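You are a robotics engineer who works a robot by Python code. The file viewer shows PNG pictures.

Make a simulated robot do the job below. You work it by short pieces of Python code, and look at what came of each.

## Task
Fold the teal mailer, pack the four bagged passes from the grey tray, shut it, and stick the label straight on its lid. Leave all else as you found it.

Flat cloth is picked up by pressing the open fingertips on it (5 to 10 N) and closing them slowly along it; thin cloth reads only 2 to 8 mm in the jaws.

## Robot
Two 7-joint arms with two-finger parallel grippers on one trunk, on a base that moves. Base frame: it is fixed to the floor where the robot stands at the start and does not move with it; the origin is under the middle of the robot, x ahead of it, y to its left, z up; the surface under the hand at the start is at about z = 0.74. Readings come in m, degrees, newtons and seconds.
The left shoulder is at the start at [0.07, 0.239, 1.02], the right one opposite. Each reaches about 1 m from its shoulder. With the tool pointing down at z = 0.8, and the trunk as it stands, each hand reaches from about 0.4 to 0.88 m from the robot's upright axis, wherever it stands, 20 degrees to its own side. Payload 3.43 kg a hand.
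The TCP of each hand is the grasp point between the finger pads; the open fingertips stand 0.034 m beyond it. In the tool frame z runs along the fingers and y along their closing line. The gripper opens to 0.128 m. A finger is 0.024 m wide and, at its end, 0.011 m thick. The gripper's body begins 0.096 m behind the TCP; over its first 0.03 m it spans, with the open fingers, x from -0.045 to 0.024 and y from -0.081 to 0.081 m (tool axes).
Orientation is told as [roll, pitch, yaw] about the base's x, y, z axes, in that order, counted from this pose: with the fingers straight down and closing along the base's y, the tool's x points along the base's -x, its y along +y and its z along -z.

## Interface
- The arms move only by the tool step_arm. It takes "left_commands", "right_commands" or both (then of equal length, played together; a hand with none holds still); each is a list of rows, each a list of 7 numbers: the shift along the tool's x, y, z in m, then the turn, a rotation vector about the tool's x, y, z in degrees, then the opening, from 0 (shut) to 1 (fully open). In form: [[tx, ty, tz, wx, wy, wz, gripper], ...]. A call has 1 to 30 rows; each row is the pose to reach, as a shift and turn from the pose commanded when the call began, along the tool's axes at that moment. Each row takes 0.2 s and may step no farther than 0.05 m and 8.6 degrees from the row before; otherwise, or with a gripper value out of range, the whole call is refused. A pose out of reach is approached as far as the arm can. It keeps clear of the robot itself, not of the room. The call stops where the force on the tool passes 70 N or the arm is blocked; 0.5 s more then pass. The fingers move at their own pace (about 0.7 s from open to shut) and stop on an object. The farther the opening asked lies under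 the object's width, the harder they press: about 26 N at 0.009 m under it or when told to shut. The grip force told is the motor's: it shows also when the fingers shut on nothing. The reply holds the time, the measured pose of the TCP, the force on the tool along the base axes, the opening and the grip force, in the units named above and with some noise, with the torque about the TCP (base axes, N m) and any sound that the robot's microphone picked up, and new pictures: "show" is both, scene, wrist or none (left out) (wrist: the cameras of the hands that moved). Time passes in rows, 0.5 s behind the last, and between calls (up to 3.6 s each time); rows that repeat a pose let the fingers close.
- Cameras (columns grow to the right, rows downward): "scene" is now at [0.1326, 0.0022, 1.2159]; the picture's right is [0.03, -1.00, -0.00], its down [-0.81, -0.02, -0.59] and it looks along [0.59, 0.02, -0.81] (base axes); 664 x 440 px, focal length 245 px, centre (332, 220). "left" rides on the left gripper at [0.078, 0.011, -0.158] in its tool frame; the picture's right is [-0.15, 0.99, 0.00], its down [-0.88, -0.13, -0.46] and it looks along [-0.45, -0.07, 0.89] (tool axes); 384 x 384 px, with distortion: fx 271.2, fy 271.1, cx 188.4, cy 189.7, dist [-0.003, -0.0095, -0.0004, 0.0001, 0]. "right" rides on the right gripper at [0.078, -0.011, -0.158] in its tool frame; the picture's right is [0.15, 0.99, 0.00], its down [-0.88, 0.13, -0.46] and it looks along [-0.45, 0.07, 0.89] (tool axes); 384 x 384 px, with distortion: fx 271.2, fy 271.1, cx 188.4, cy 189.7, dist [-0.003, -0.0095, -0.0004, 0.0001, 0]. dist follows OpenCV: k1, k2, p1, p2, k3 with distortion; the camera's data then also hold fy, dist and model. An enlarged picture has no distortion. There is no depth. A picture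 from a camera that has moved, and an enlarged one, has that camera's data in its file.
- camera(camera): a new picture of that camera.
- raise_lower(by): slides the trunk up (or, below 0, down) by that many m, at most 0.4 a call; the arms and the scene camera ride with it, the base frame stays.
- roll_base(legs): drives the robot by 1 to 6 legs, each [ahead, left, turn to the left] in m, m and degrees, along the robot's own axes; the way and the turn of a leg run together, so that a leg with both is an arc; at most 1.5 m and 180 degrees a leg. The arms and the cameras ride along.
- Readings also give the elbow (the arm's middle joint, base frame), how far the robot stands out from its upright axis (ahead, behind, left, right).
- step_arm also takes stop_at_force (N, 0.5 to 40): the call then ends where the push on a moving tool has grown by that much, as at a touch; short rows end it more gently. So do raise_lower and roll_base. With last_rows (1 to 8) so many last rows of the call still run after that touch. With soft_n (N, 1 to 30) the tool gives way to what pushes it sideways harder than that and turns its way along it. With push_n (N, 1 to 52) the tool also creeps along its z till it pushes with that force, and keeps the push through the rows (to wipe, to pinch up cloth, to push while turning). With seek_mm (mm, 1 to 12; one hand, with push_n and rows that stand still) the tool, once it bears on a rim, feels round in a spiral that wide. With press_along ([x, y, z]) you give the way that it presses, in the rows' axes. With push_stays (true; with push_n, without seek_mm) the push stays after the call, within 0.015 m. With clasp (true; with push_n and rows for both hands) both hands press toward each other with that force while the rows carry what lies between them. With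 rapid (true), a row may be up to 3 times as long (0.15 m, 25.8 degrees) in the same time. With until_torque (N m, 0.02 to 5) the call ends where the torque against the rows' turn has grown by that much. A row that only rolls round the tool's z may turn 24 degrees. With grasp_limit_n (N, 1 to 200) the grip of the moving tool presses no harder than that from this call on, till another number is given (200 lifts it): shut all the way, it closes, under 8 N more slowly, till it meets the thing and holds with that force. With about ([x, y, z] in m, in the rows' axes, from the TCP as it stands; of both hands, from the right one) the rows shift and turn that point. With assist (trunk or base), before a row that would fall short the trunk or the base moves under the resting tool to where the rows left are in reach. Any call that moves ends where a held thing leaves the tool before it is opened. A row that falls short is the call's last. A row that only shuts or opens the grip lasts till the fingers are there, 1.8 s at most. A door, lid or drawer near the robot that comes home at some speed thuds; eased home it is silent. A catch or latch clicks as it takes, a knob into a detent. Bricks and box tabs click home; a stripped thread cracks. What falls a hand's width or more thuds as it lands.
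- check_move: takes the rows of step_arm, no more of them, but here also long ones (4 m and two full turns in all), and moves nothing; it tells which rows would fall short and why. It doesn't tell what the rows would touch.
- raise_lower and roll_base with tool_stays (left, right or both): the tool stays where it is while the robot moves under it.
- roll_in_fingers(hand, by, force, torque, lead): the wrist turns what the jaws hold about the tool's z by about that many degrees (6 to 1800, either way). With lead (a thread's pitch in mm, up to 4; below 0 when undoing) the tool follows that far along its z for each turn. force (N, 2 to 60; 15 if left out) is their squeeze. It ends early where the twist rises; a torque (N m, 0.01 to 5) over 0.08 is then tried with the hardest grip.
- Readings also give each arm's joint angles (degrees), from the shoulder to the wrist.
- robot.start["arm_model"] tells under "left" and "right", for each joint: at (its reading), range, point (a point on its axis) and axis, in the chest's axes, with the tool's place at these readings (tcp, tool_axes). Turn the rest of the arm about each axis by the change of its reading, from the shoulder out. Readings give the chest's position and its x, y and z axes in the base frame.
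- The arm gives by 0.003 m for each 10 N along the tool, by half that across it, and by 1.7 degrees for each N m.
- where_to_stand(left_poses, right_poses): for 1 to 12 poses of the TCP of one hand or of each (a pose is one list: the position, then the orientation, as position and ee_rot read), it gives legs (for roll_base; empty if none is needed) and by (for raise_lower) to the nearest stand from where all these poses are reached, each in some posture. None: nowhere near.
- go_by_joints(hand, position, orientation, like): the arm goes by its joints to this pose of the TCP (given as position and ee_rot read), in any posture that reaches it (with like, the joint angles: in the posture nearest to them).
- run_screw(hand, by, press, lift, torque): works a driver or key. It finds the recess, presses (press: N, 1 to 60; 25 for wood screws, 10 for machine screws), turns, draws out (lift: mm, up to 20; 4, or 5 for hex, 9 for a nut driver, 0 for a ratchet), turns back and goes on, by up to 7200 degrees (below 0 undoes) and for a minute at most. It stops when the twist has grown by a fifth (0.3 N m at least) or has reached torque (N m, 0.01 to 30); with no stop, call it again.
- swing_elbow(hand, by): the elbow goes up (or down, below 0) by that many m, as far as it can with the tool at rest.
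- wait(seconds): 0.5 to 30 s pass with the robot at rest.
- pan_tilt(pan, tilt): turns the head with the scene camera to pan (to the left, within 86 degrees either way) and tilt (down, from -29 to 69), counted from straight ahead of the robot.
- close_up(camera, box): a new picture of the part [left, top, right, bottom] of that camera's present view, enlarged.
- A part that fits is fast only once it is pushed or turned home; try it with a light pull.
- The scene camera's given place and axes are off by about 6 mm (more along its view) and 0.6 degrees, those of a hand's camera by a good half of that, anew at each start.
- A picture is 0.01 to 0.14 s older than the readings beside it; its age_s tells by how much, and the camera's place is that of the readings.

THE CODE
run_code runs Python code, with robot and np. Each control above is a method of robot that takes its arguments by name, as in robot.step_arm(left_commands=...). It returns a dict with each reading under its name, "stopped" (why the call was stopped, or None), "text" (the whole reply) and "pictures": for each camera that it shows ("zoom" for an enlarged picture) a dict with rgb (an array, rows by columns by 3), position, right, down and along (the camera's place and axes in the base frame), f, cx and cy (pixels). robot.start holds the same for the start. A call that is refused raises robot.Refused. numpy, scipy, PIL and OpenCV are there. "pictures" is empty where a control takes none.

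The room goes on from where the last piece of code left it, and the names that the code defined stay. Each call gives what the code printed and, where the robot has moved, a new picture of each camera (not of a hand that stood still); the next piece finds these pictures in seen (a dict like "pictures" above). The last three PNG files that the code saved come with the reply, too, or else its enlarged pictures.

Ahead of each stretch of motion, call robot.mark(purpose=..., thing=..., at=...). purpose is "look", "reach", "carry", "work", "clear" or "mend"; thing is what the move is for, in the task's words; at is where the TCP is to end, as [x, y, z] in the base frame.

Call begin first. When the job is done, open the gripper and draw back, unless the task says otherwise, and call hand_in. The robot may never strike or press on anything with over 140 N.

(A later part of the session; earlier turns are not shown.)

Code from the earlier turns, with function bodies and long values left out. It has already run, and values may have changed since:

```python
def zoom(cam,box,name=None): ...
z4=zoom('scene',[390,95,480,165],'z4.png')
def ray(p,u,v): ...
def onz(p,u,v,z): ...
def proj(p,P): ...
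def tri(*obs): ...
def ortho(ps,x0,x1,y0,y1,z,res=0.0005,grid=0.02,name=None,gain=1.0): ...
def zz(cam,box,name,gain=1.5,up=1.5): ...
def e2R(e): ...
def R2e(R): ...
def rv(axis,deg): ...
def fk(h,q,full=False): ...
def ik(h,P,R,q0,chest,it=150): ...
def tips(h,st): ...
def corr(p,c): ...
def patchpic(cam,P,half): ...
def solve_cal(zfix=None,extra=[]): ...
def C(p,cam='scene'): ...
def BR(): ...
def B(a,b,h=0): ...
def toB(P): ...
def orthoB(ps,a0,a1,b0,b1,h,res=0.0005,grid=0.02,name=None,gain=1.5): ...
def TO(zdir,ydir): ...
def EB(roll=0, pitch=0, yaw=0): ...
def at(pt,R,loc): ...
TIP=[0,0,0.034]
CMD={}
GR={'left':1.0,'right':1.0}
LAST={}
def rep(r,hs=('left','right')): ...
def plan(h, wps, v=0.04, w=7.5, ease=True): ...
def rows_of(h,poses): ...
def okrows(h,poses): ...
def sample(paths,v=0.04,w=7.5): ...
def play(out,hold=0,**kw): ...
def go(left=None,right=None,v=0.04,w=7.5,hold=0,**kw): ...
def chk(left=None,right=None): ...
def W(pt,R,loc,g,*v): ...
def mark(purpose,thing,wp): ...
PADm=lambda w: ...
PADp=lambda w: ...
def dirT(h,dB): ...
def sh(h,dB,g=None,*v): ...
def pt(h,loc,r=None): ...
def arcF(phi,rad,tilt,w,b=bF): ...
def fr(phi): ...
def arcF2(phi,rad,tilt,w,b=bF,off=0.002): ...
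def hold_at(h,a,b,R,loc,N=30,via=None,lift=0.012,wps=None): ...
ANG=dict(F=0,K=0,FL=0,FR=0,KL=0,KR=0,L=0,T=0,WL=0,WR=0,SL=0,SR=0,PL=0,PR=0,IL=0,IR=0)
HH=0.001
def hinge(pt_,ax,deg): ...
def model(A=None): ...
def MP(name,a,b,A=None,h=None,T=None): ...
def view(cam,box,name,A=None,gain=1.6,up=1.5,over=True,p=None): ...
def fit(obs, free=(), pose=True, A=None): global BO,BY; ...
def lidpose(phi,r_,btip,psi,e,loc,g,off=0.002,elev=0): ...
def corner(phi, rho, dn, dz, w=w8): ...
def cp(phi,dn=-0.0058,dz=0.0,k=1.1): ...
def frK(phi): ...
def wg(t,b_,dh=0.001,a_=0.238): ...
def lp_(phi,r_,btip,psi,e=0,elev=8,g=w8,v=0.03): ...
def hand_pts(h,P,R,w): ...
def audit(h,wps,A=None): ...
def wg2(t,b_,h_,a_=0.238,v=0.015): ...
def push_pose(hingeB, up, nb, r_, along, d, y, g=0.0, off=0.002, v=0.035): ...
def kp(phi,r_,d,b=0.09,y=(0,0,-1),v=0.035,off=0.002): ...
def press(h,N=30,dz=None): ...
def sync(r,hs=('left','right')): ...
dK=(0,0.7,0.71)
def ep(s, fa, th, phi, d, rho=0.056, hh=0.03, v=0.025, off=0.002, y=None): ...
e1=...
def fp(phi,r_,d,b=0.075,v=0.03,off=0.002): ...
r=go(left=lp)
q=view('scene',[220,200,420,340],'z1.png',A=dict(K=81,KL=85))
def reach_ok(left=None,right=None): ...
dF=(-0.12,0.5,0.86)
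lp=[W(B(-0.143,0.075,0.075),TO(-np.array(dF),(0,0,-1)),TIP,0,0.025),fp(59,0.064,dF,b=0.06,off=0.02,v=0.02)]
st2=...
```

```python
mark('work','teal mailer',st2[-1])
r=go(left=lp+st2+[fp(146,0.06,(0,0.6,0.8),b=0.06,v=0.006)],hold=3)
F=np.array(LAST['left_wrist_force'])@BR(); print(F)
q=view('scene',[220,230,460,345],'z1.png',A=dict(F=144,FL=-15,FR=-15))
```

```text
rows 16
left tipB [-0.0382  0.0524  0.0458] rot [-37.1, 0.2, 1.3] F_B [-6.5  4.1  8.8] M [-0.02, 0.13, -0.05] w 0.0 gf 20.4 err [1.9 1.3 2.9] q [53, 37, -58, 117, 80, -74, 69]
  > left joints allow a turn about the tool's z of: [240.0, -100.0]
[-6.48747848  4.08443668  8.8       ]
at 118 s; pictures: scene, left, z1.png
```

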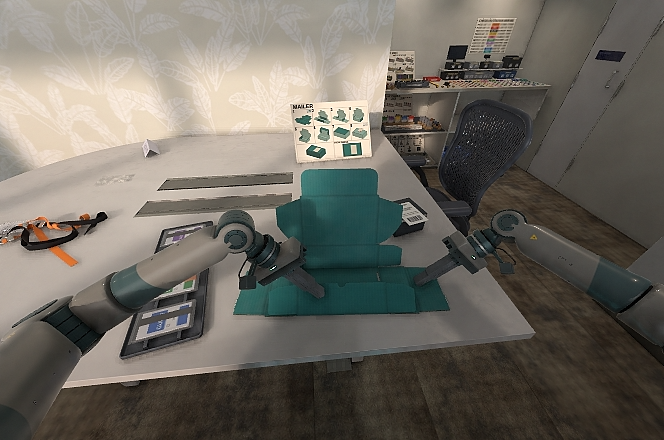

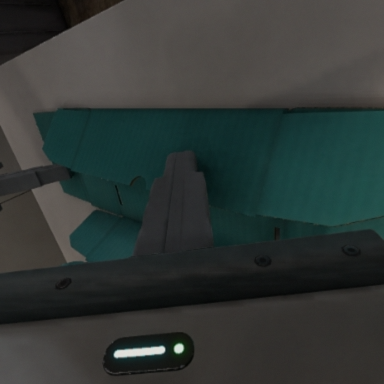

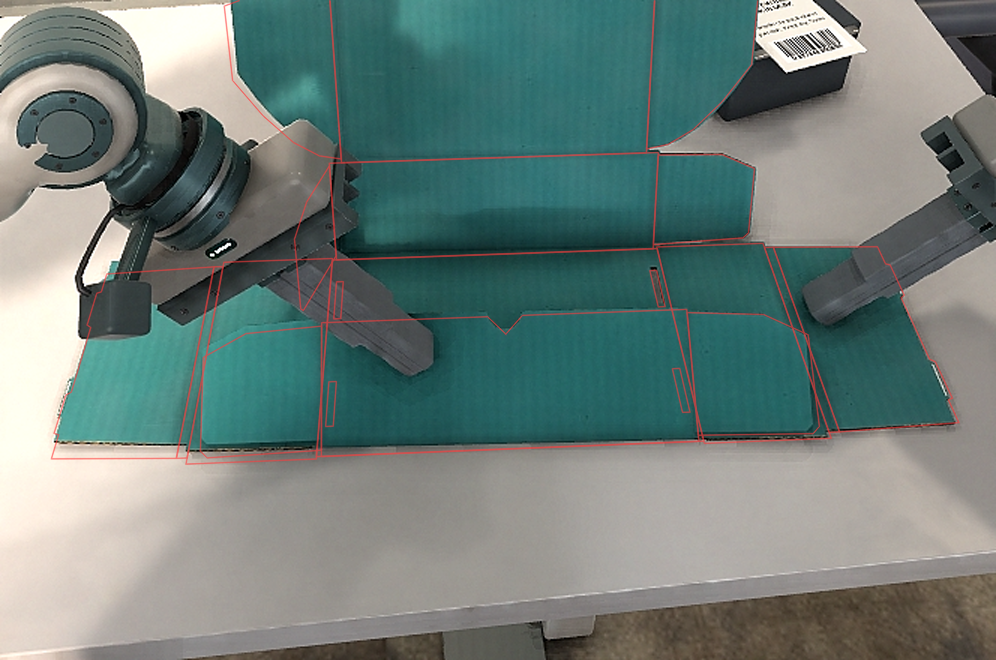

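```python
q=view('scene',[220,230,460,345],'z1.png',over=False)
ANG.update(F=138,FL=-5,FR=-5)
fit([(q,'IL',-.071,.2795,55,441),(q,'IR',-.071,-.2795,954,423),(q,'SL',-.078,.197,187,450),(q,'SR',-.078,-.197,828,436),(q,'base',.0565,-.112,653,268),(q,'F',-.155,-.1155,686,310),(q,'F',-.155,.011,487,312),(q,'F',-.155,-.011,524,311),(q,'FR',-.137,-.187,808,335),(q,'FL',-.137,.187,207,345),(q,'K',.155,-.1155,660,151)],free=['F','FL','FR','K'])
```

```text
BO [ 0.4866 -0.0209  0.7398] BY 0.44 {'F': np.float64(134.5), 'FL': np.float64(5.8), 'FR': np.float64(-3.9), 'K': np.float64(74.1)} res [-1.7  1.4  2.4  0.5 -1.7  0.2 -0.5  0.6  0.7 -0.7  3.4 -3.1 -0.3 -1.1
 -2.  -0.8 -0.3  0.5 -0.4 -0.8  0.5 -0.2]
at 118 s; pictures: z1.png
```

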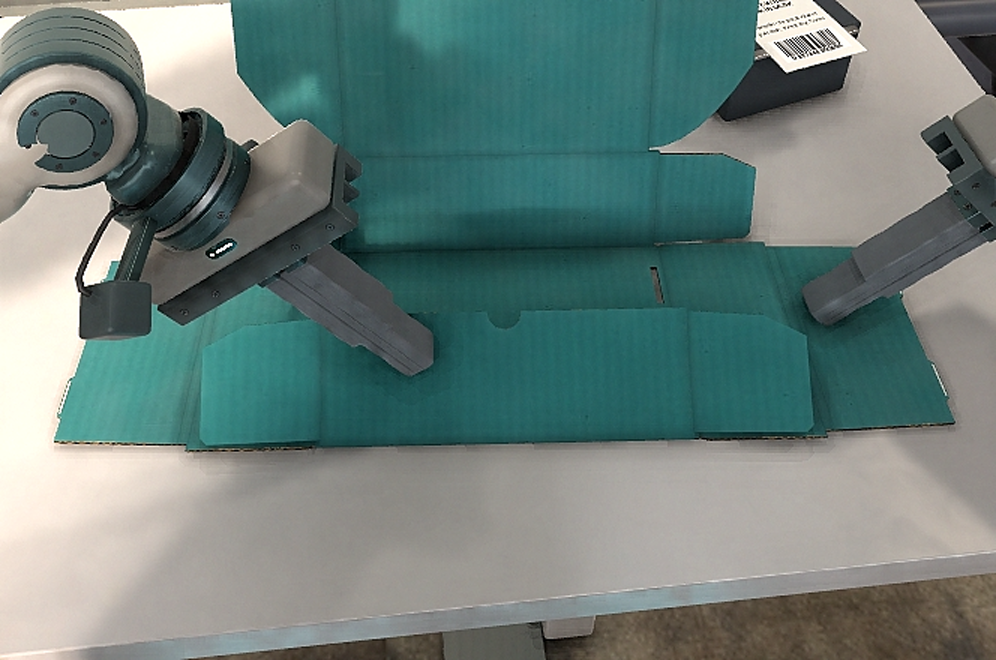

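```python
dG=(-0.12,0.55,0.83); dH=(-0.03,0.62,0.78)
ret=[fp(115,0.06,(-0.05,0.6,0.8),b=0.07,v=0.025),fp(90,0.055,(-0.1,0.55,0.83),b=0.11),fp(70,0.04,dG,b=0.16,off=0.012,v=0.03)]
e2=[ep(1,-1,0,78,dG,v=0.015),ep(1,-1,15,86,dG),ep(1,-1,45,84,dG),ep(1,-1,75,77,dH),ep(1,-1,105,70,dH),ep(1,-1,130,67,(0.03,0.65,0.76),rho=0.054),ep(1,-1,150,65,(0.06,0.68,0.73),rho=0.052,v=0.015)]
audit('left',ret+e2)
if reach_ok(ret+e2):
    mark('work','teal mailer',e2[-1])
    r=go(left=ret+e2,hold=1)
    q=view('scene',[220,230,460,345],'z1.png',A=dict(F=65,FL=150,FR=0))
    q1=view('left',[40,0,384,260],'z2.png',A=dict(F=65,FL=150,FR=0),gain=2.2,up=2)
```

```text
[ 64  44 -71 122  81 -63  78] e0.000 elb [0.29 0.51 0.97] tip [-0.065  0.062  0.062] minh fing 0.055 body 0.126
[ 62  51 -71 130  77 -64  85] e0.000 elb [0.25 0.55 0.98] tip [-0.092  0.114  0.052] minh fing 0.046 body 0.123
[ 53  60 -67 133  76 -62  80] e0.000 elb [0.19 0.59 0.97] tip [-0.115  0.166  0.028] minh fing 0.022 body 0.100
[ 53  60 -66 130  79 -61  76] e0.000 elb [0.18 0.6  0.97] tip [-0.098  0.177  0.024] minh fing 0.018 body 0.095
[ 55  59 -66 127  80 -62  74] e0.000 elb [0.19 0.59 0.97] tip [-0.08   0.176  0.026] minh fing 0.020 body 0.097
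[ 57  55 -68 123  81 -62  74] e0.000 elb [0.22 0.58 0.97] tip [-0.055  0.163  0.029] minh fing 0.022 body 0.100
[ 57  52 -65 116  90 -63  58] e0.000 elb [0.23 0.56 0.96] tip [-0.042  0.14   0.035] minh fing 0.029 body 0.097
[ 59  47 -67 113  89 -63  60] e0.000 elb [0.26 0.53 0.96] tip [-0.025  0.112  0.041] minh fing 0.034 body 0.102
[ 58  45 -66 112  92 -64  55] e0.000 elb [0.27 0.52 0.95] tip [-0.037  0.09   0.038] minh fing 0.031 body 0.095
[ 55  44 -64 113  93 -63  53] e0.000 elb [0.26 0.52 0.93] tip [-0.051  0.076  0.035] minh fing 0.027 body 0.085
every row is in reach
rows 16
left tipB [-0.0488  0.0776  0.0343] rot [-43.0, -0.2, -4.4] F_B [0.6 1.1 0.2] M [0.05, 0.02, -0.02] w 0.0 gf 20.6 err [ 2.2  1.2 -0.3] q [49, 42, -55, 114, 89, -70, 53]
  > left joints allow a turn about the tool's z of: [220.0, -120.0]
at 122 s; pictures: scene, left, z1.png, z2.png
```

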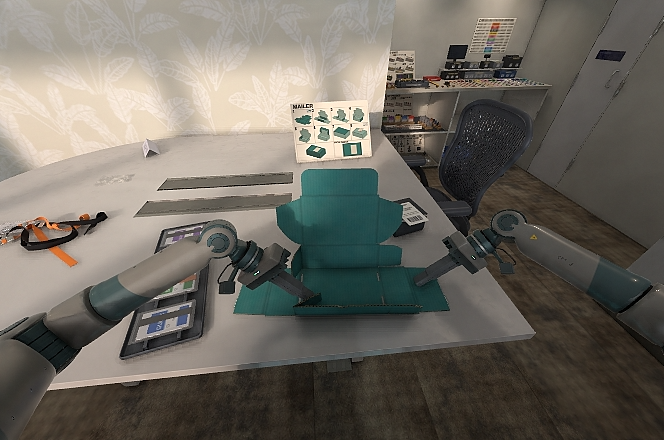

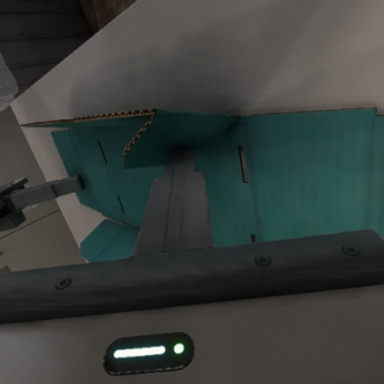

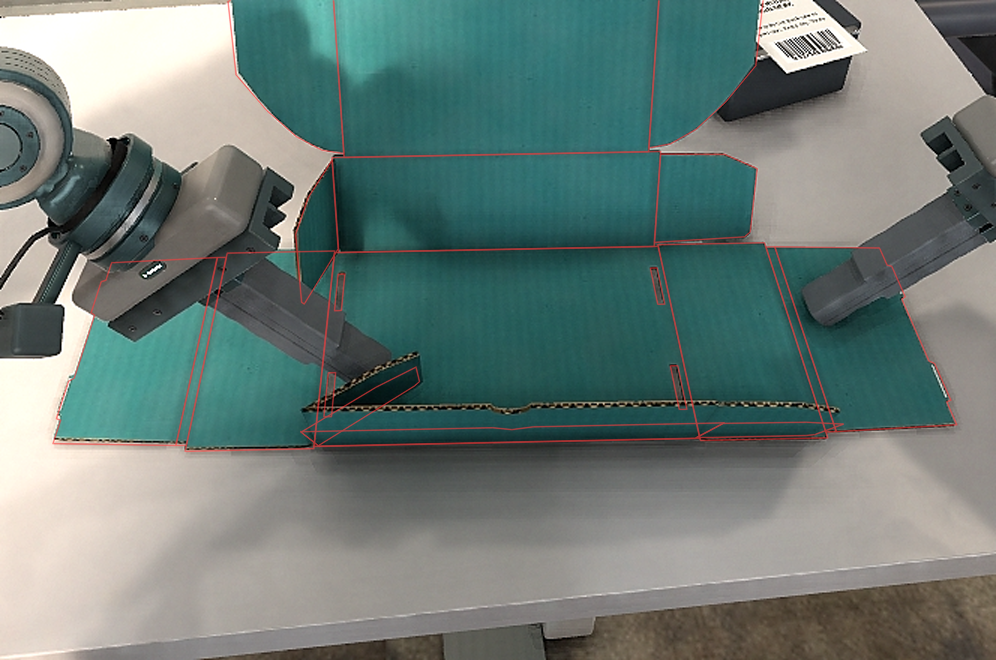

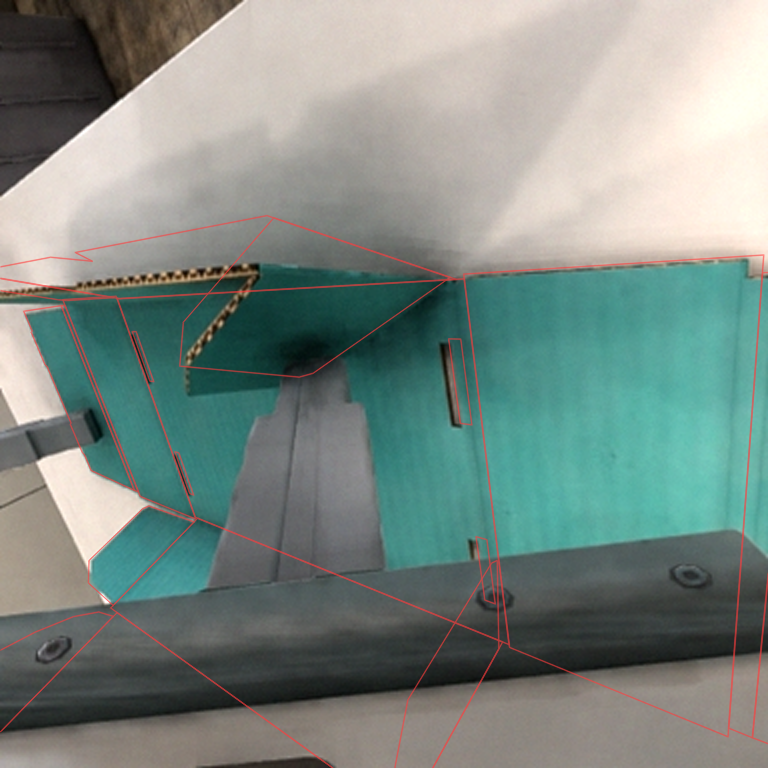

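```python
qd=view('scene',[372,188,438,240],'z1.png',over=False,gain=1.5)
z4c=C(z4); 
q4=view('scene',None,'z2.png',over=False,p=z4c,gain=1.5)
print(qd['position'],q4['position'])
```

```text
[0.06939615 0.00377761 1.31787171] [0.13863384 0.00577432 1.2071638 ]
at 122 s; pictures: z1.png, z2.png
```

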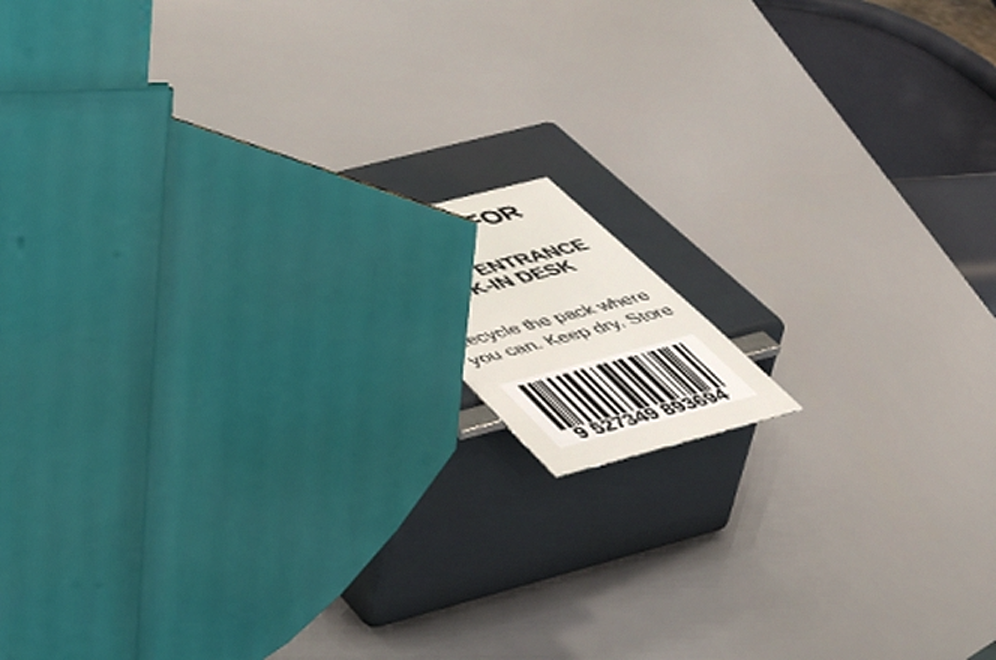

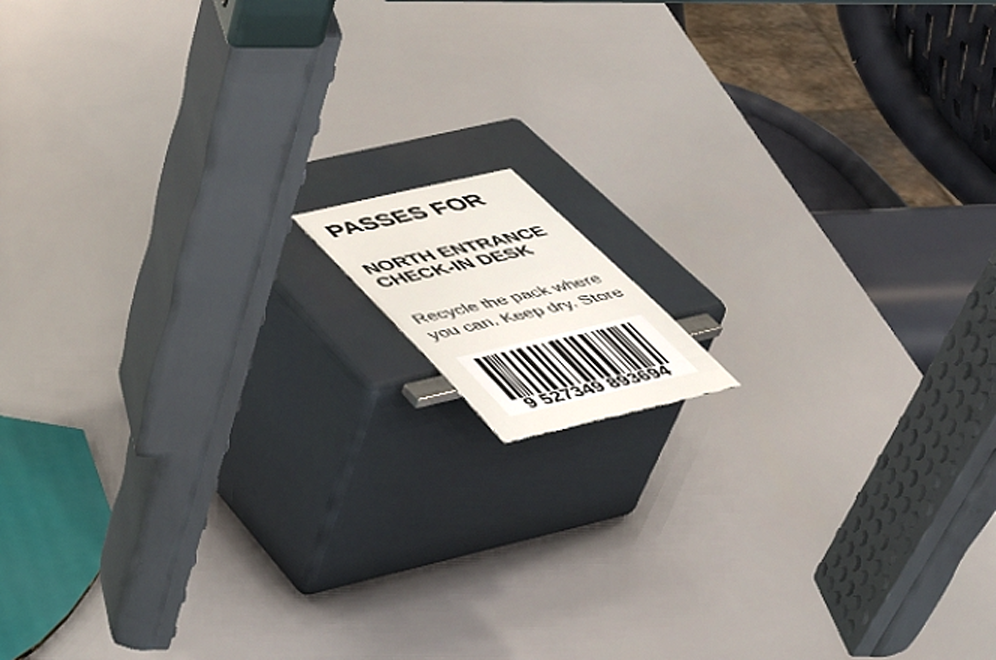

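```python
for n,u1,u2 in(('lab near L',(556,477),(504,443)),('lab near R',(803,409),(741,386)),('lab far R',(548,177),(511,168)),('bar R',(779,350),(720,328)),('bottom L',(371,626),(306,594)),('bottom R',(724,528),(634,513)),('top far R',(551,123),(517,118))):
    print(n,*tri((qd,*u1),(q4,*u2)))
b1=onz(q4,306,594,0.7405); b2=onz(q4,634,513,0.7405); print(b1,b2,toB(b1),toB(b2))
for z in(0.80,0.81,0.82,0.83): print(z,onz(q4,372,388,z).round(3),onz(q4,724,308,z).round(3),[onz(q4,*u,z).round(3) for u in((504,443),(741,386),(511,168),(292,215))])
```

```text
lab near L [ 0.67885641 -0.25013262  0.80872365] [0.0002, 0.0002]
lab near R [ 0.70248574 -0.32045367  0.81083732] [0.0004, 0.0004]
lab far R [ 0.81094789 -0.2815176   0.8110445 ] [0.0001, 0.0001]
bar R [ 0.72534043 -0.32041111  0.81327082] [0.0002, 0.0002]
bottom L [ 0.69907189 -0.21794136  0.7392244 ] [0.0005, 0.0005]
bottom R [ 0.73210759 -0.32360784  0.74442091] [0.0005, 0.0005]
top far R [ 0.8373991  -0.28902985  0.81213389] [0.0001, 0.0001]
[ 0.6970277  -0.21756413  0.7405    ] [ 0.73649278 -0.32654314  0.7405    ] [ 0.20887619 -0.19828697  0.0007    ] [ 0.24750076 -0.30756669  0.0007    ]
0.8 [ 0.715 -0.224  0.8  ] [ 0.755 -0.335  0.8  ] [array([ 0.69 , -0.256,  0.8  ]), array([ 0.717, -0.329,  0.8  ]), array([ 0.83, -0.29,  0.8 ]), array([ 0.803, -0.216,  0.8  ])]
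0.81 [ 0.701 -0.218  0.81 ] [ 0.74  -0.327  0.81 ] [array([ 0.677, -0.249,  0.81 ]), array([ 0.703, -0.321,  0.81 ]), array([ 0.813, -0.282,  0.81 ]), array([ 0.786, -0.211,  0.81 ])]
0.82 [ 0.687 -0.213  0.82 ] [ 0.725 -0.319  0.82 ] [array([ 0.663, -0.243,  0.82 ]), array([ 0.689, -0.313,  0.82 ]), array([ 0.796, -0.275,  0.82 ]), array([ 0.77 , -0.205,  0.82 ])]
0.83 [ 0.673 -0.207  0.83 ] [ 0.71 -0.31  0.83] [array([ 0.65 , -0.237,  0.83 ]), array([ 0.675, -0.305,  0.83 ]), array([ 0.779, -0.268,  0.83 ]), array([ 0.754, -0.2  ,  0.83 ])]
at 122 s; pictures: none, as the robot has not moved
```

```python
def boxpts(x,y,z,st=0.012):
    g=[np.linspace(a,b,max(2,int((b-a)/st)+2)) for a,b in(x,y,z)]
    P=np.array(np.meshgrid(*g,indexing='ij')).reshape(3,-1).T
    m=np.zeros(len(P),bool)
    for i,(a,b) in enumerate((x,y,z)): m|=np.isclose(P[:,i],a)|np.isclose(P[:,i],b)
    return P[m]
def hand_cloud(h,w):
    sy=1 if h=='left' else -1
    fing=np.vstack([boxpts((-.012,.012),tuple(sorted((s*w/2,s*(w/2+t)))),z,0.006) for s in(1,-1) for z,t in(((-.012,.034),.011),((-.096,-.012),.017))])
    body=np.vstack([boxpts((-.045,.024),(-.065,.065),(-.165,-.096)),boxpts((-.02,.014),(-w/2-.017,w/2+.017),(-.125,-.096)),boxpts((-.045,.045),(-.045,.045),(-.285,-.165)),boxpts((.058,.105),(sy*.011-.02,sy*.011+.02),(-.195,-.145)),boxpts((-.075,-.04),(-.03,.03),(-.2,-.15))])
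    return fing,body
def pdist(X,Tm,poly):
    Y=(X-Tm[:3,3])@Tm[:3,:3]; poly=np.array(poly); A_=poly; B_=np.roll(poly,-1,0); p=Y[:,None,:2]
    t=np.clip(((p-A_)*(B_-A_)).sum(-1)/((B_-A_)**2).sum(-1),0,1); d=np.linalg.norm(p-(A_+t[...,None]*(B_-A_)),axis=-1).min(1)
    c=((A_[:,1]>p[...,1])!=(B_[:,1]>p[...,1]))&(p[...,0]<(B_[:,0]-A_[:,0])*(p[...,1]-A_[:,1])/(B_[:,1]-A_[:,1]+1e-12)+A_[:,0])
    d=np.where(c.sum(1)%2==1,0,d); return np.hypot(d,Y[:,2]-HH).min()
DISP=np.array([(0.677,-0.249),(0.697,-0.217),(0.82,-0.175),(0.84,-0.29),(0.737,-0.327),(0.703,-0.321)])
def audit(h,wps,As=None,other=None,thr=0.015):
    qq=LAST[h+'_joint angles']
    for i,wp in enumerate(wps):
        A=As[i] if isinstance(As,list) else As; T,G=model(A)
        q2,e,m,pts=ik(h,wp[0],wp[1],qq,LAST['chest position'])
        if e<0.01: qq=q2
        f,b=hand_cloud(h,wp[2] if wp[2] is not None else GR[h]*0.128); fw=wp[0]+f@wp[1].T; bw=wp[0]+b@wp[1].T; f=toB(fw); b=toB(bw); s=''
        for n,g in G.items():
            if n.startswith('slot'): continue
            for k,X_ in(('f',f),('BODY',b)):
                d=pdist(X_,T[n],g)
                if d<thr: s+=' %s-%s:%d'%(k,n,d*1000)
        allw=np.vstack([fw,bw]); Td=np.eye(4); Td[2,3]=0.812-HH; d=pdist(np.c_[allw[:,:2],np.maximum(allw[:,2],0.812)],Td,DISP)
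        if d<0.04: s+=' disp:%d'%(d*1000)
        if other is not None:
            oh='left' if h=='right' else 'right'; o=np.vstack(hand_cloud(oh,other[2] if other[2] is not None else GR[oh]*0.128))@other[1].T+other[0]
            from scipy.spatial import cKDTree
            s+=' hands:%d'%(cKDTree(o).query(allw)[0].min()*1000)
        print(q2.round().astype(int),'e%.3f'%e,'elbz %.2f'%pts[3][2],'tip',toB(wp[0]+wp[1]@TIP).round(3),'bodyh %.3f'%b[:,2].min(),s)
ANG.update(F=70,FL=75,FR=-2,K=74,L=0,KL=75,KR=-3,WL=3)
LH=EB(roll=-28); LOWL=[0,0.011,0.034]
lh=[W(B(-0.015,0.066,0.032),EB(roll=-37),TIP,0,0.02),W(B(-0.003,0.04,0.024),EB(roll=-30),TIP,0,0.02),W(B(-0.003,0.045,0.008),LH,LOWL,0,0.015)]
audit('left',lh)
yR=(0.45,0,1)
m_=lambda d:(d[0],-d[1],d[2])
def R_(d,y): return TO(-np.array(d,float),y)
dR0=(0.02,-0.72,0.69)
re0=[W(B(0.05,-0.235,0.035),R_(dR0,(0.2,0,1)),TIP,0),W(B(0.112,-0.215,0.03),R_(dR0,yR),TIP,0,0.025),ep(-1,1,0,74,dR0,off=0.009,y=yR,v=0.02)]
re1=[ep(-1,1,0,82,dR0,y=yR,v=0.015),ep(-1,1,15,89,dR0,y=yR),ep(-1,1,45,88,dR0,y=(0.35,0,1)),ep(-1,1,75,84,m_(dK),y=(0.2,0,1)),ep(-1,1,105,79,m_(dK),y=(0.1,0,1)),ep(-1,1,130,76,(-0.05,-0.7,0.7),rho=0.054),ep(-1,1,151,74,(-0.08,-0.7,0.7),rho=0.052,v=0.015)]
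audit('right',re0+re1,[{}]*3+[dict(K=k,KR=t) for t,k in((0,82),(15,89),(45,88),(75,84),(105,79),(130,76),(151,74))],other=lh[-1])
```

```text
[ 62  41 -70 110  87 -64  62] e0.000 elbz 0.95 tip [-0.015  0.066  0.032] bodyh 0.097  f-FL:9
[ 68  35 -77 106  84 -68  68] e0.000 elbz 0.97 tip [-0.003  0.04   0.024] bodyh 0.104 
[ 68  33 -78 106  82 -68  69] e0.000 elbz 0.97 tip [-0.003  0.035  0.013] bodyh 0.097  f-base:7
[  51   51  -50   84  -71   79 -145] e0.000 elbz 0.94 tip [ 0.05  -0.235  0.035] bodyh 0.071  hands:254
[  61   44  -61   70  -67   77 -134] e0.000 elbz 0.96 tip [ 0.112 -0.215  0.03 ] bodyh 0.063  hands:251
[  61   42  -62   74  -69   74 -129] e0.000 elbz 0.96 tip [ 0.109 -0.169  0.029] bodyh 0.062  f-KR:2 hands:208
[  61   44  -62   77  -69   73 -128] e0.000 elbz 0.96 tip [ 0.099 -0.169  0.032] bodyh 0.065  f-KR:0 hands:204
[  59   46  -62   82  -69   72 -126] e0.000 elbz 0.96 tip [ 0.08  -0.168  0.033] bodyh 0.066  f-KR:1 hands:196
[  54   48  -58   89  -72   70 -129] e0.000 elbz 0.94 tip [ 0.047 -0.165  0.023] bodyh 0.057  f-KR:1 f-SR:11 hands:184
[  54   48  -59   95  -76   68 -131] e0.000 elbz 0.94 tip [ 0.035 -0.142  0.027] bodyh 0.067  f-KR:1 hands:159
[  55   48  -60  100  -79   66 -133] e0.000 elbz 0.94 tip [ 0.018 -0.11   0.034] bodyh 0.077  f-KR:2 hands:129
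[  55   46  -62  101  -82   62 -135] e0.000 elbz 0.94 tip [ 0.03  -0.089  0.033] bodyh 0.079  f-KR:1 hands:108
[  57   45  -64   99  -83   59 -132] e0.000 elbz 0.94 tip [ 0.046 -0.076  0.031] bodyh 0.076  f-KR:2 hands:98
at 122 s; pictures: none, as the robot has not moved
```

```python
mark('reach','teal mailer',lh[-1])
r=go(left=lh); sync(r,('left',)); r=press('left',28)
def release(h,up=0.012):
    sync(LAST,(h,)); F=np.linalg.norm(LAST[h+'_wrist_force']); d=F*0.00037+up
    mark('clear','teal mailer',sh(h,[0,0,d]))
    r=go(**{h:[sh(h,[0,0,d],None,0.012)]}); sync(r,(h,)); return r
r=release('right')
q=view('scene',[220,200,460,345],'z1.png')
```

```text
rows 5
left tipB [0.0006 0.0359 0.0141] rot [-27.9, -0.3, 0.4] F_B [1.  0.2 0.7] M [0.04, 0.0, 0.01] w 0.0 gf 20.1 err [3.5 0.5 0.9] q [58, 30, -63, 106, 76, -80, 67]
  > left joints allow a turn about the tool's z of: [240.0, -120.0]
rows 6
left tipB [-0.0004  0.0369  0.005 ] rot [-28.6, -0.5, 0.3] F_B [-3.6  1.7 28. ] M [-0.1, 0.19, -0.07] w 0.0 gf 20.2 err [-1.1  1.4 -2.3] q [57, 30, -63, 106, 76, -78, 66]
  > left joints allow a turn about the tool's z of: [240.0, -110.0]
low [-0.00033071  0.04657968 -0.00021569]
rows 2
right tipB [ 0.0124 -0.2141  0.0146] rot [44.4, 0.9, 4.4] F_B [-0.2 -0.2 -0.2] M [0.02, -0.04, -0.03] w 0.0001 gf 21.1 err [-0.7 -0.9 -4. ] q [50, 54, -54, 92, -71, 74, -158]
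  > right joints allow a turn about the tool's z of: [340.0, -10.0]
at 127 s; pictures: scene, right, left, z1.png
```

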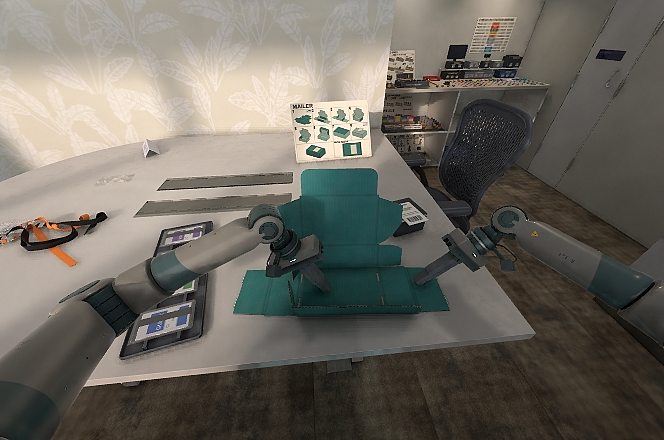

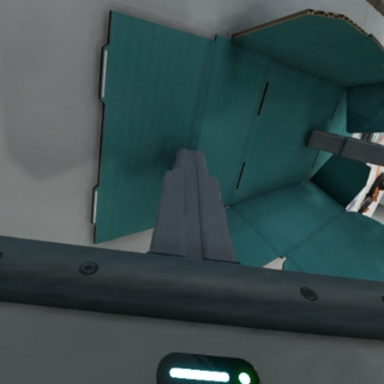

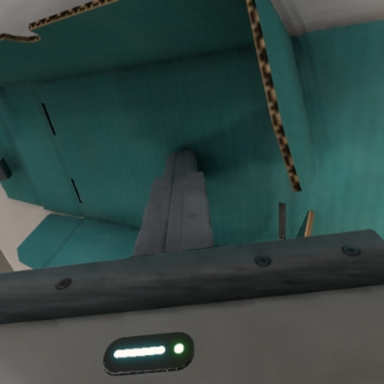

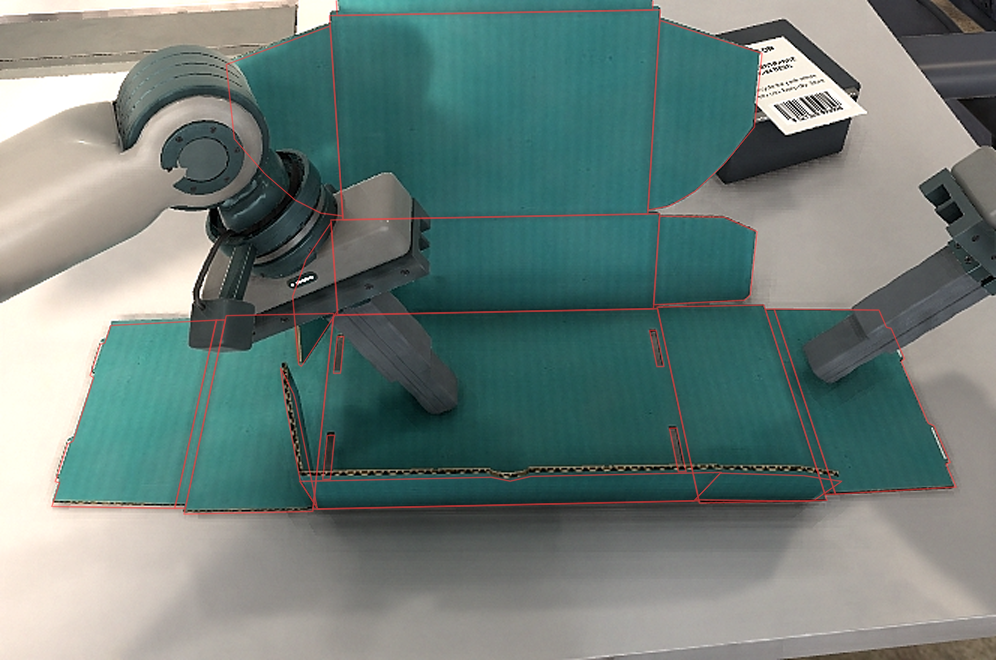

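```python
ANG.update(F=74,FL=76)
Y1=(0,0,1)
re2=[ep(-1,1,115,78,m_(dK),hh=0.03,y=Y1),ep(-1,1,80,77,m_(dK),hh=0.03,y=Y1),W(B(-0.01,-0.185,0.03),R_((-0.04,-0.66,0.75),Y1),TIP,0),W(B(-0.07,-0.212,0.03),R_(m_(dG),Y1),TIP,0),W(B(-0.112,-0.20,0.028),R_(m_(dG),Y1),TIP,0,0.025),ep(-1,-1,0,74,m_(dG),off=0.011,v=0.02)]
re3=[ep(-1,-1,0,82,m_(dG),v=0.015),ep(-1,-1,15,88,m_(dG)),ep(-1,-1,45,86,m_(dG)),ep(-1,-1,75,81,m_(dH)),ep(-1,-1,105,76,m_(dH)),ep(-1,-1,130,74,(0.03,-0.65,0.76),rho=0.054),ep(-1,-1,151,73,(0.06,-0.68,0.73),rho=0.052,v=0.015)]
audit('right',re2+re3,[dict(KR=115),dict(KR=80)]+[dict(KR=76)]*4+[dict(KR=76,F=k,FR=t) for t,k in((0,82),(15,88),(45,86),(75,81),(105,76),(130,74),(151,73))],other=CMD['left']+(0,))
if reach_ok(right=re0+re1+re2+re3):
    mark('work','teal mailer',re1[-1])
    r=go(right=re0+re1,hold=1)
    q=view('scene',[270,200,460,345],'z1.png',A=dict(KR=151))
```

```text
[  54   46  -59  100  -80   66 -140] e0.000 elbz 0.94 tip [ 0.02  -0.102  0.033] bodyh 0.080  f-KR:2 hands:127
[  53   47  -55   95  -78   71 -145] e0.000 elbz 0.93 tip [ 0.039 -0.135  0.035] bodyh 0.082  f-KR:1 hands:160
[  49   56  -54  105  -80   67 -141] e0.000 elbz 0.95 tip [-0.01  -0.185  0.03 ] bodyh 0.085  hands:206
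[  55   67  -66  121  -88   59 -122] e0.000 elbz 1.01 tip [-0.07  -0.212  0.03 ] bodyh 0.101  hands:239
[  52   70  -66  129  -92   57 -116] e0.000 elbz 1.01 tip [-0.112 -0.2    0.028] bodyh 0.099  f-FR:11 hands:239
[  54   67  -69  129  -96   57 -112] e0.000 elbz 1.00 tip [-0.109 -0.177  0.021] bodyh 0.092  f-FR:5 hands:216
[  56   66  -70  127  -95   57 -113] e0.000 elbz 1.00 tip [-0.096 -0.177  0.025] bodyh 0.096  f-FR:1 hands:212
[  57   64  -70  124  -93   58 -115] e0.000 elbz 1.00 tip [-0.079 -0.176  0.025] bodyh 0.096  f-FR:2 hands:206
[  60   61  -72  121  -93   58 -114] e0.000 elbz 1.00 tip [-0.054 -0.163  0.027] bodyh 0.099  f-FR:1 hands:188
[  57   56  -66  113  -84   62 -130] e0.000 elbz 0.98 tip [-0.039 -0.14   0.032] bodyh 0.093  f-FR:1 hands:164
[  61   52  -69  111  -85   62 -128] e0.000 elbz 0.98 tip [-0.02  -0.112  0.036] bodyh 0.098  f-FR:1 hands:137
[  58   49  -67  110  -83   63 -133] e0.000 elbz 0.96 tip [-0.031 -0.09   0.035] bodyh 0.091  f-FR:2 hands:116
[  55   49  -64  111  -82   64 -135] e0.000 elbz 0.94 tip [-0.047 -0.077  0.031] bodyh 0.082  f-FR:2 hands:105
every row is in reach
rows 16
right tipB [ 0.0438 -0.0768  0.0305] rot [45.2, -0.1, -5.9] F_B [ 0.2 -0.9 -0.1] M [0.0, -0.01, 0.01] w 0.0001 gf 20.1 err [-2.  -0.3 -0.1] q [54, 44, -60, 101, -86, 62, -131]
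  > right joints allow a turn about the tool's z of: [300.0, -40.0]
at 130 s; pictures: scene, right, z1.png
```

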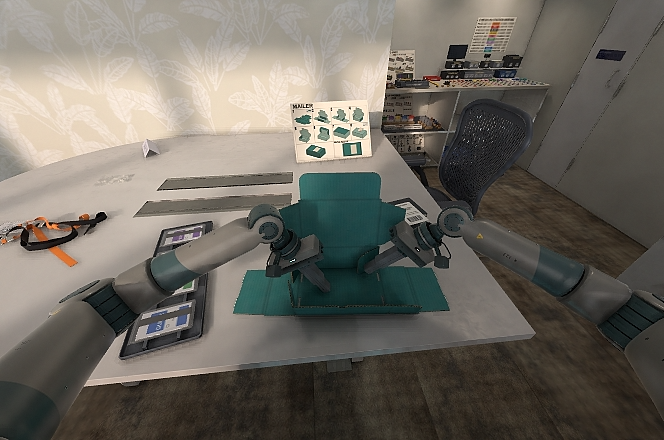

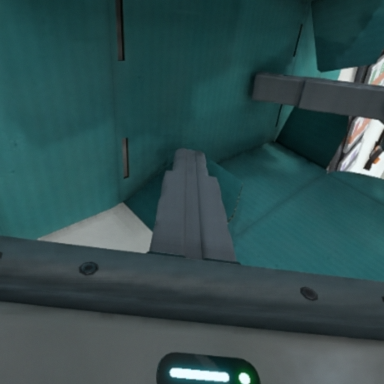

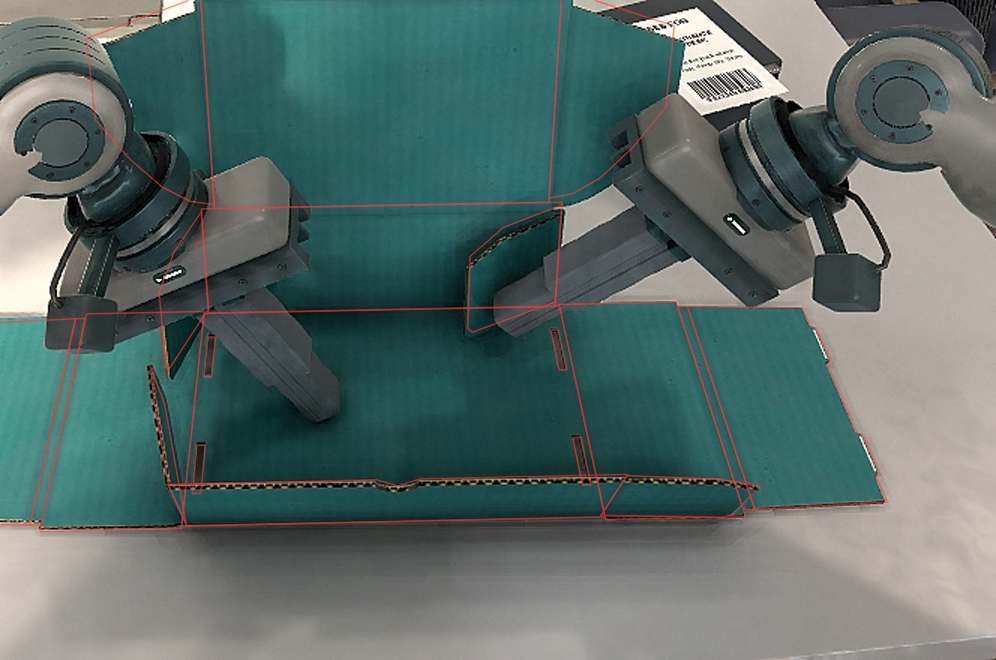

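```python
mark('work','teal mailer',re3[-1])
r=go(right=re2+re3,hold=1)
q=view('scene',[270,200,460,345],'z1.png',A=dict(KR=76,FR=151))
wS=0.10
def sp(s,t,b_,h_,w=wS,a_=0.0,v=0.04): # outer pad edge at |b|=b_, lean t
    return W(B(a_,s*b_,h_),EB(roll=-s*t),[0,s*w/2,0.034],w,v)
ro=[ep(-1,-1,115,75,m_(dH),hh=0.03),ep(-1,-1,80,75,m_(dH),hh=0.03),sp(-1,30,0.215,0.025,0.02,-0.012),sp(-1,12,0.275,0.02,0.085),sp(-1,3,0.2855,0.006,v=0.015)]
audit('right',ro,[dict(KR=76,FR=115),dict(KR=76,FR=80)]+[dict(KR=76,FR=76)]*3)
ANG.update(KR=76,FR=76)
mark('reach','teal mailer',ro[-1])
r=go(right=ro); print('pad',pt('right',PADm(wS)))
q1=view('right',[40,60,232,252],'z2.png',gain=1.8,up=2.5)
q=view('scene',[370,250,470,325],'z3.png',over=False)
```

```text
rows 20
right tipB [-0.0463 -0.0754  0.0322] rot [43.1, -0.1, 5.3] F_B [0.6 0.9 1.1] M [0.01, 0.03, -0.01] w 0.0001 gf 20.4 err [0.2 1.5 0.9] q [53, 48, -60, 112, -84, 66, -134]
  > right joints allow a turn about the tool's z of: [310.0, -30.0]
[  61   51  -70  112  -86   61 -126] e0.000 elbz 0.98 tip [-0.023 -0.103  0.037] bodyh 0.098  f-FR:2
[  58   56  -67  114  -84   62 -129] e0.000 elbz 0.98 tip [-0.039 -0.136  0.037] bodyh 0.099  f-FR:1
[  64   57  -71  106  -82   70 -138] e0.000 elbz 1.00 tip [-0.012 -0.206  0.03 ] bodyh 0.110 
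[  81   53  -89  107  -90   76 -128] e0.000 elbz 1.06 tip [-0.    -0.233  0.029] bodyh 0.142 
[  84   49  -96  107  -95   79 -121] e0.000 elbz 1.07 tip [ 0.    -0.236  0.009] bodyh 0.135  f-SR:10 f-IR:7
rows 9
right tipB [ 1.000e-04 -2.362e-01  1.000e-02] rot [3.0, 0.0, 0.6] F_B [ 0.3 -0.5 -0.6] M [-0.01, -0.01, -0.02] w 0.0999 gf 0.0 err [ 0.1 -0.7  1.4] q [66, 48, -70, 108, -103, 94, -123]
  > right joints allow a turn about the tool's z of: [300.0, -50.0]
pad [ 2.69697131e-04 -2.86168213e-01  7.42979801e-03]
at 137 s; pictures: scene, right, z1.png, z2.png, z3.png
```

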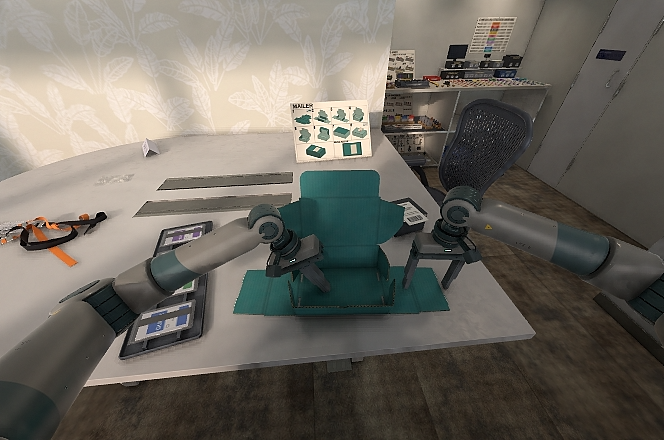

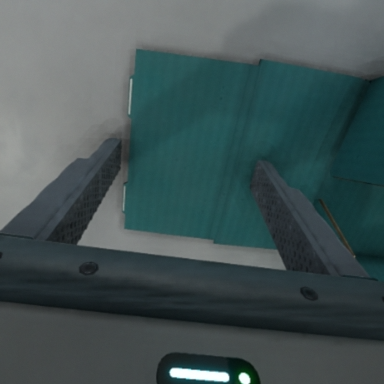

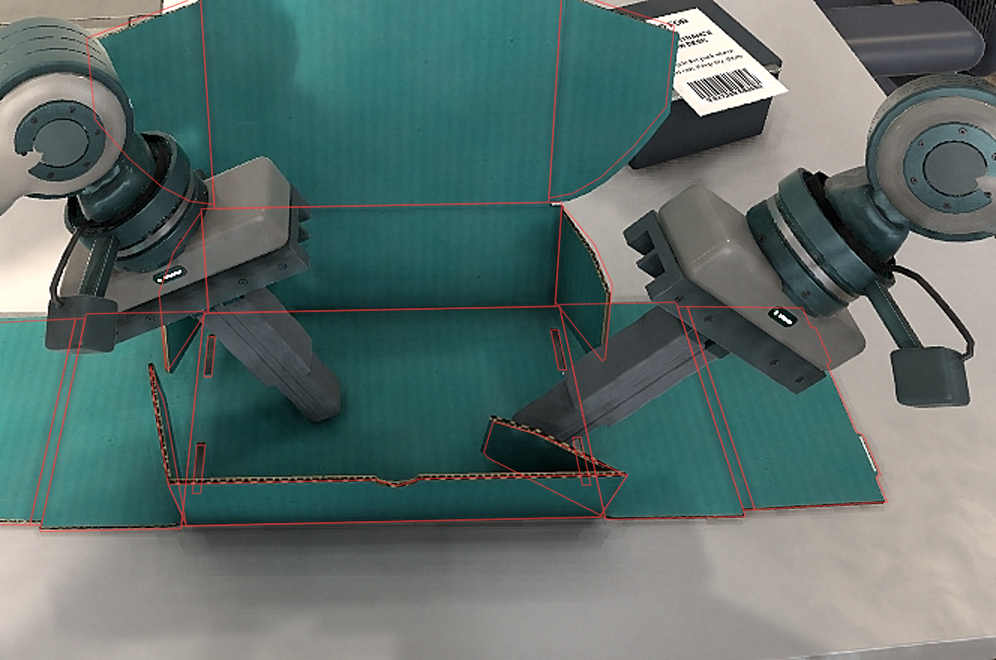

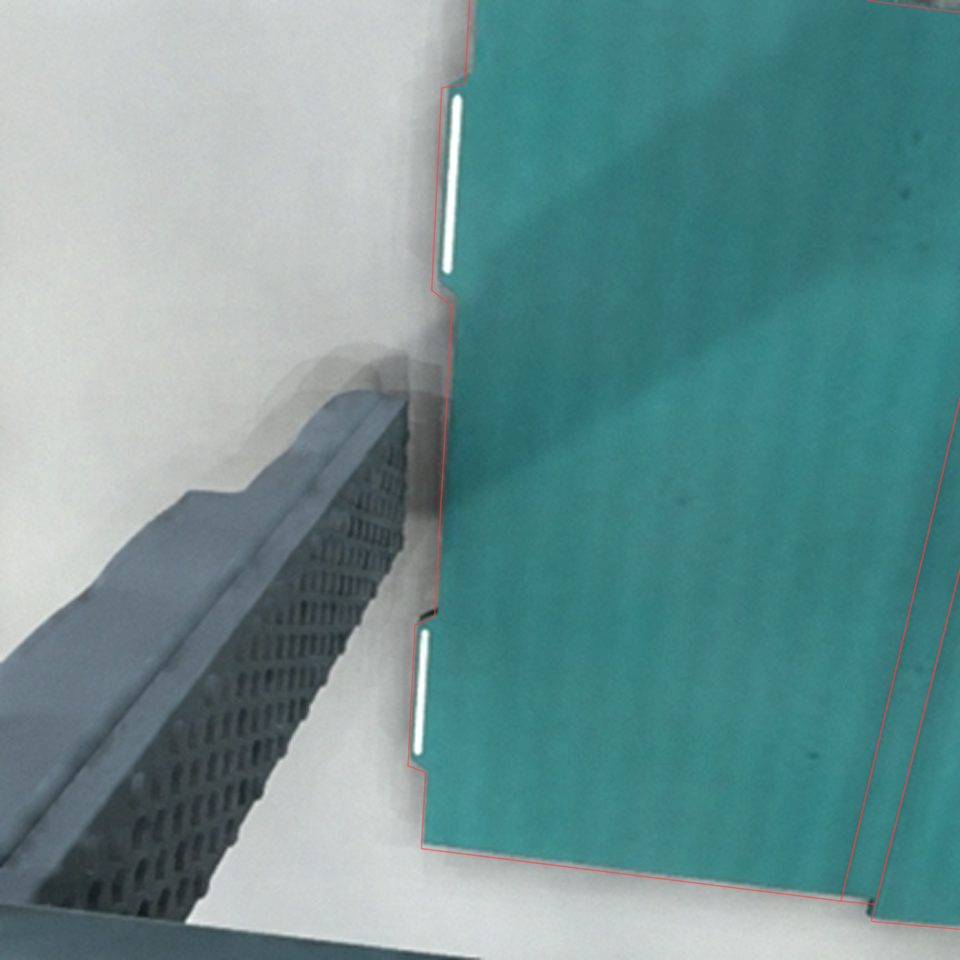

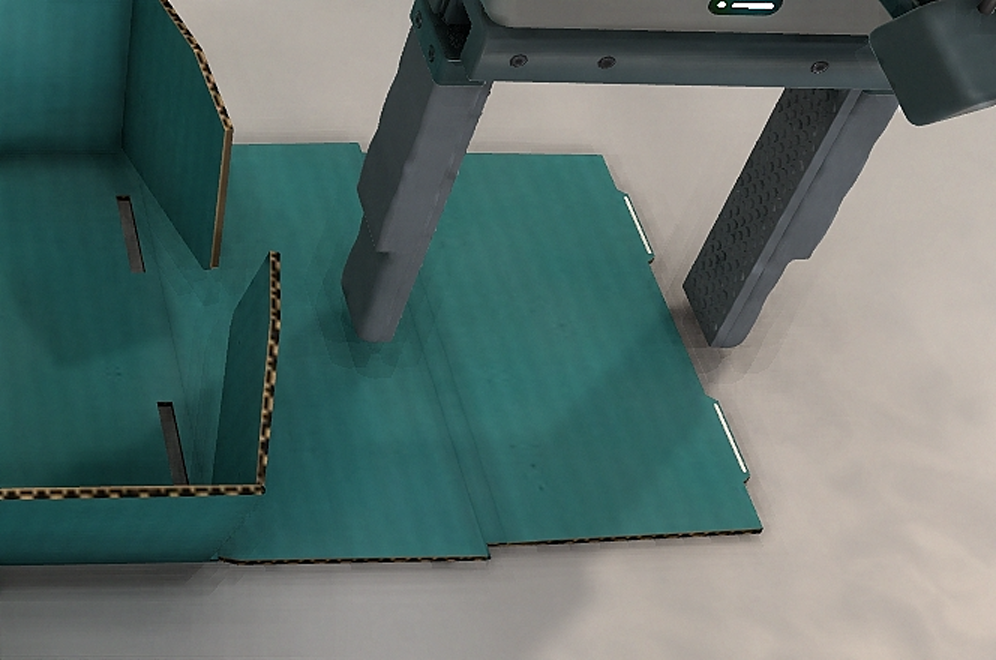

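```python
def scoop(h,w,edge=0.2795,inter=0.0035):
    s=1 if h=='left' else -1; loc=[0,s*w/2,0.034]
    p0=pt(h,loc); mark('reach','teal mailer',sp(s,3,edge,0,w))
    P,R=CMD[h]; R2=EB(roll=-s*2.5); c=P+R@np.array(loc)+BR()@np.array([0,s*(edge+0.0005)-p0[1],-max(0,p0[2]-0.003)])
    r=go(**{h:[W(c,R2,loc,w,0.003)]},hold=3,push_n=2,press_along=dirT(h,[0,0,-1])); p1=pt(h,loc); print('pad',p1)
    h0=p1[2]-0.0005
    def g(t,db,dh): return sp(s,t,edge-inter-db,h0+0.011*np.sin(np.radians(t))+dh,w)[:2]+(w/0.128,)
    mark('work','teal mailer',g(52,0.003,0.001))
    r=play({h:[g(2.5,-0.002,-0.001),g(3,0,-0.001),g(8,0.0003,0),g(14,0.0008,0.0005),g(20,0.0013,0.001),g(27,0.0018,0.001)]}); print('pad',pt(h,loc))
    return g
g_=scoop('right',wS)
q1=view('right',[90,120,154,184],'z1.png',gain=1.8,up=2,over=False)
Fb=(np.array(LAST['right_wrist_force'])@BR())[1]
if Fb<-3:
    r=play({'right':[g_(33,0.002,0.001),g_(39,0.0024,0.001),g_(45,0.0028,0.001),g_(52,0.0033,0.001)]}); print('pad',pt('right',PADm(wS)))
    q1=view('right',[90,120,154,184],'z2.png',gain=1.8,up=2,over=False)
q=view('scene',[370,250,470,325],'z3.png',over=False)
```

```text
rows 6
right tipB [ 0.0004 -0.2313  0.0025] rot [2.1, 0.0, 0.5] F_B [-0.4 -0.9  2.3] M [-0.19, 0.01, -0.04] w 0.1002 gf 0.3 err [ 0.4 -1.7 -1.2] q [66, 47, -71, 108, -104, 94, -122]
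  > right joints allow a turn about the tool's z of: [300.0, -50.0]
pad [ 0.00042859 -0.28123855  0.00069065]
rows 6
right tipB [ 0.0003 -0.233   0.0297] rot [25.9, -0.1, 0.3] F_B [ -0.5 -10.5  -0.5] M [-0.63, -0.02, -0.04] w 0.102 gf 4.8 err [ 0.2 -2.7  1.1] q [59, 56, -61, 105, -87, 79, -138]
  > right joints allow a turn about the tool's z of: [310.0, -30.0]
pad [ 1.78040489e-04 -2.77943585e-01  7.87502595e-03]
rows 4
right tipB [-0.0015 -0.2465  0.0501] rot [50.7, 0.1, 0.1] F_B [ -1.9 -13.2  -0.6] M [-0.78, 0.04, -0.03] w 0.1014 gf 4.0 err [-1.6 -4.1  1.4] q [47, 60, -51, 95, -63, 71, -160]
  > right joints allow a turn about the tool's z of: [360.0, -10.0]
pad [-0.0017687  -0.27816151  0.01137313]
at 142 s; pictures: scene, right, z1.png, z2.png, z3.png
```

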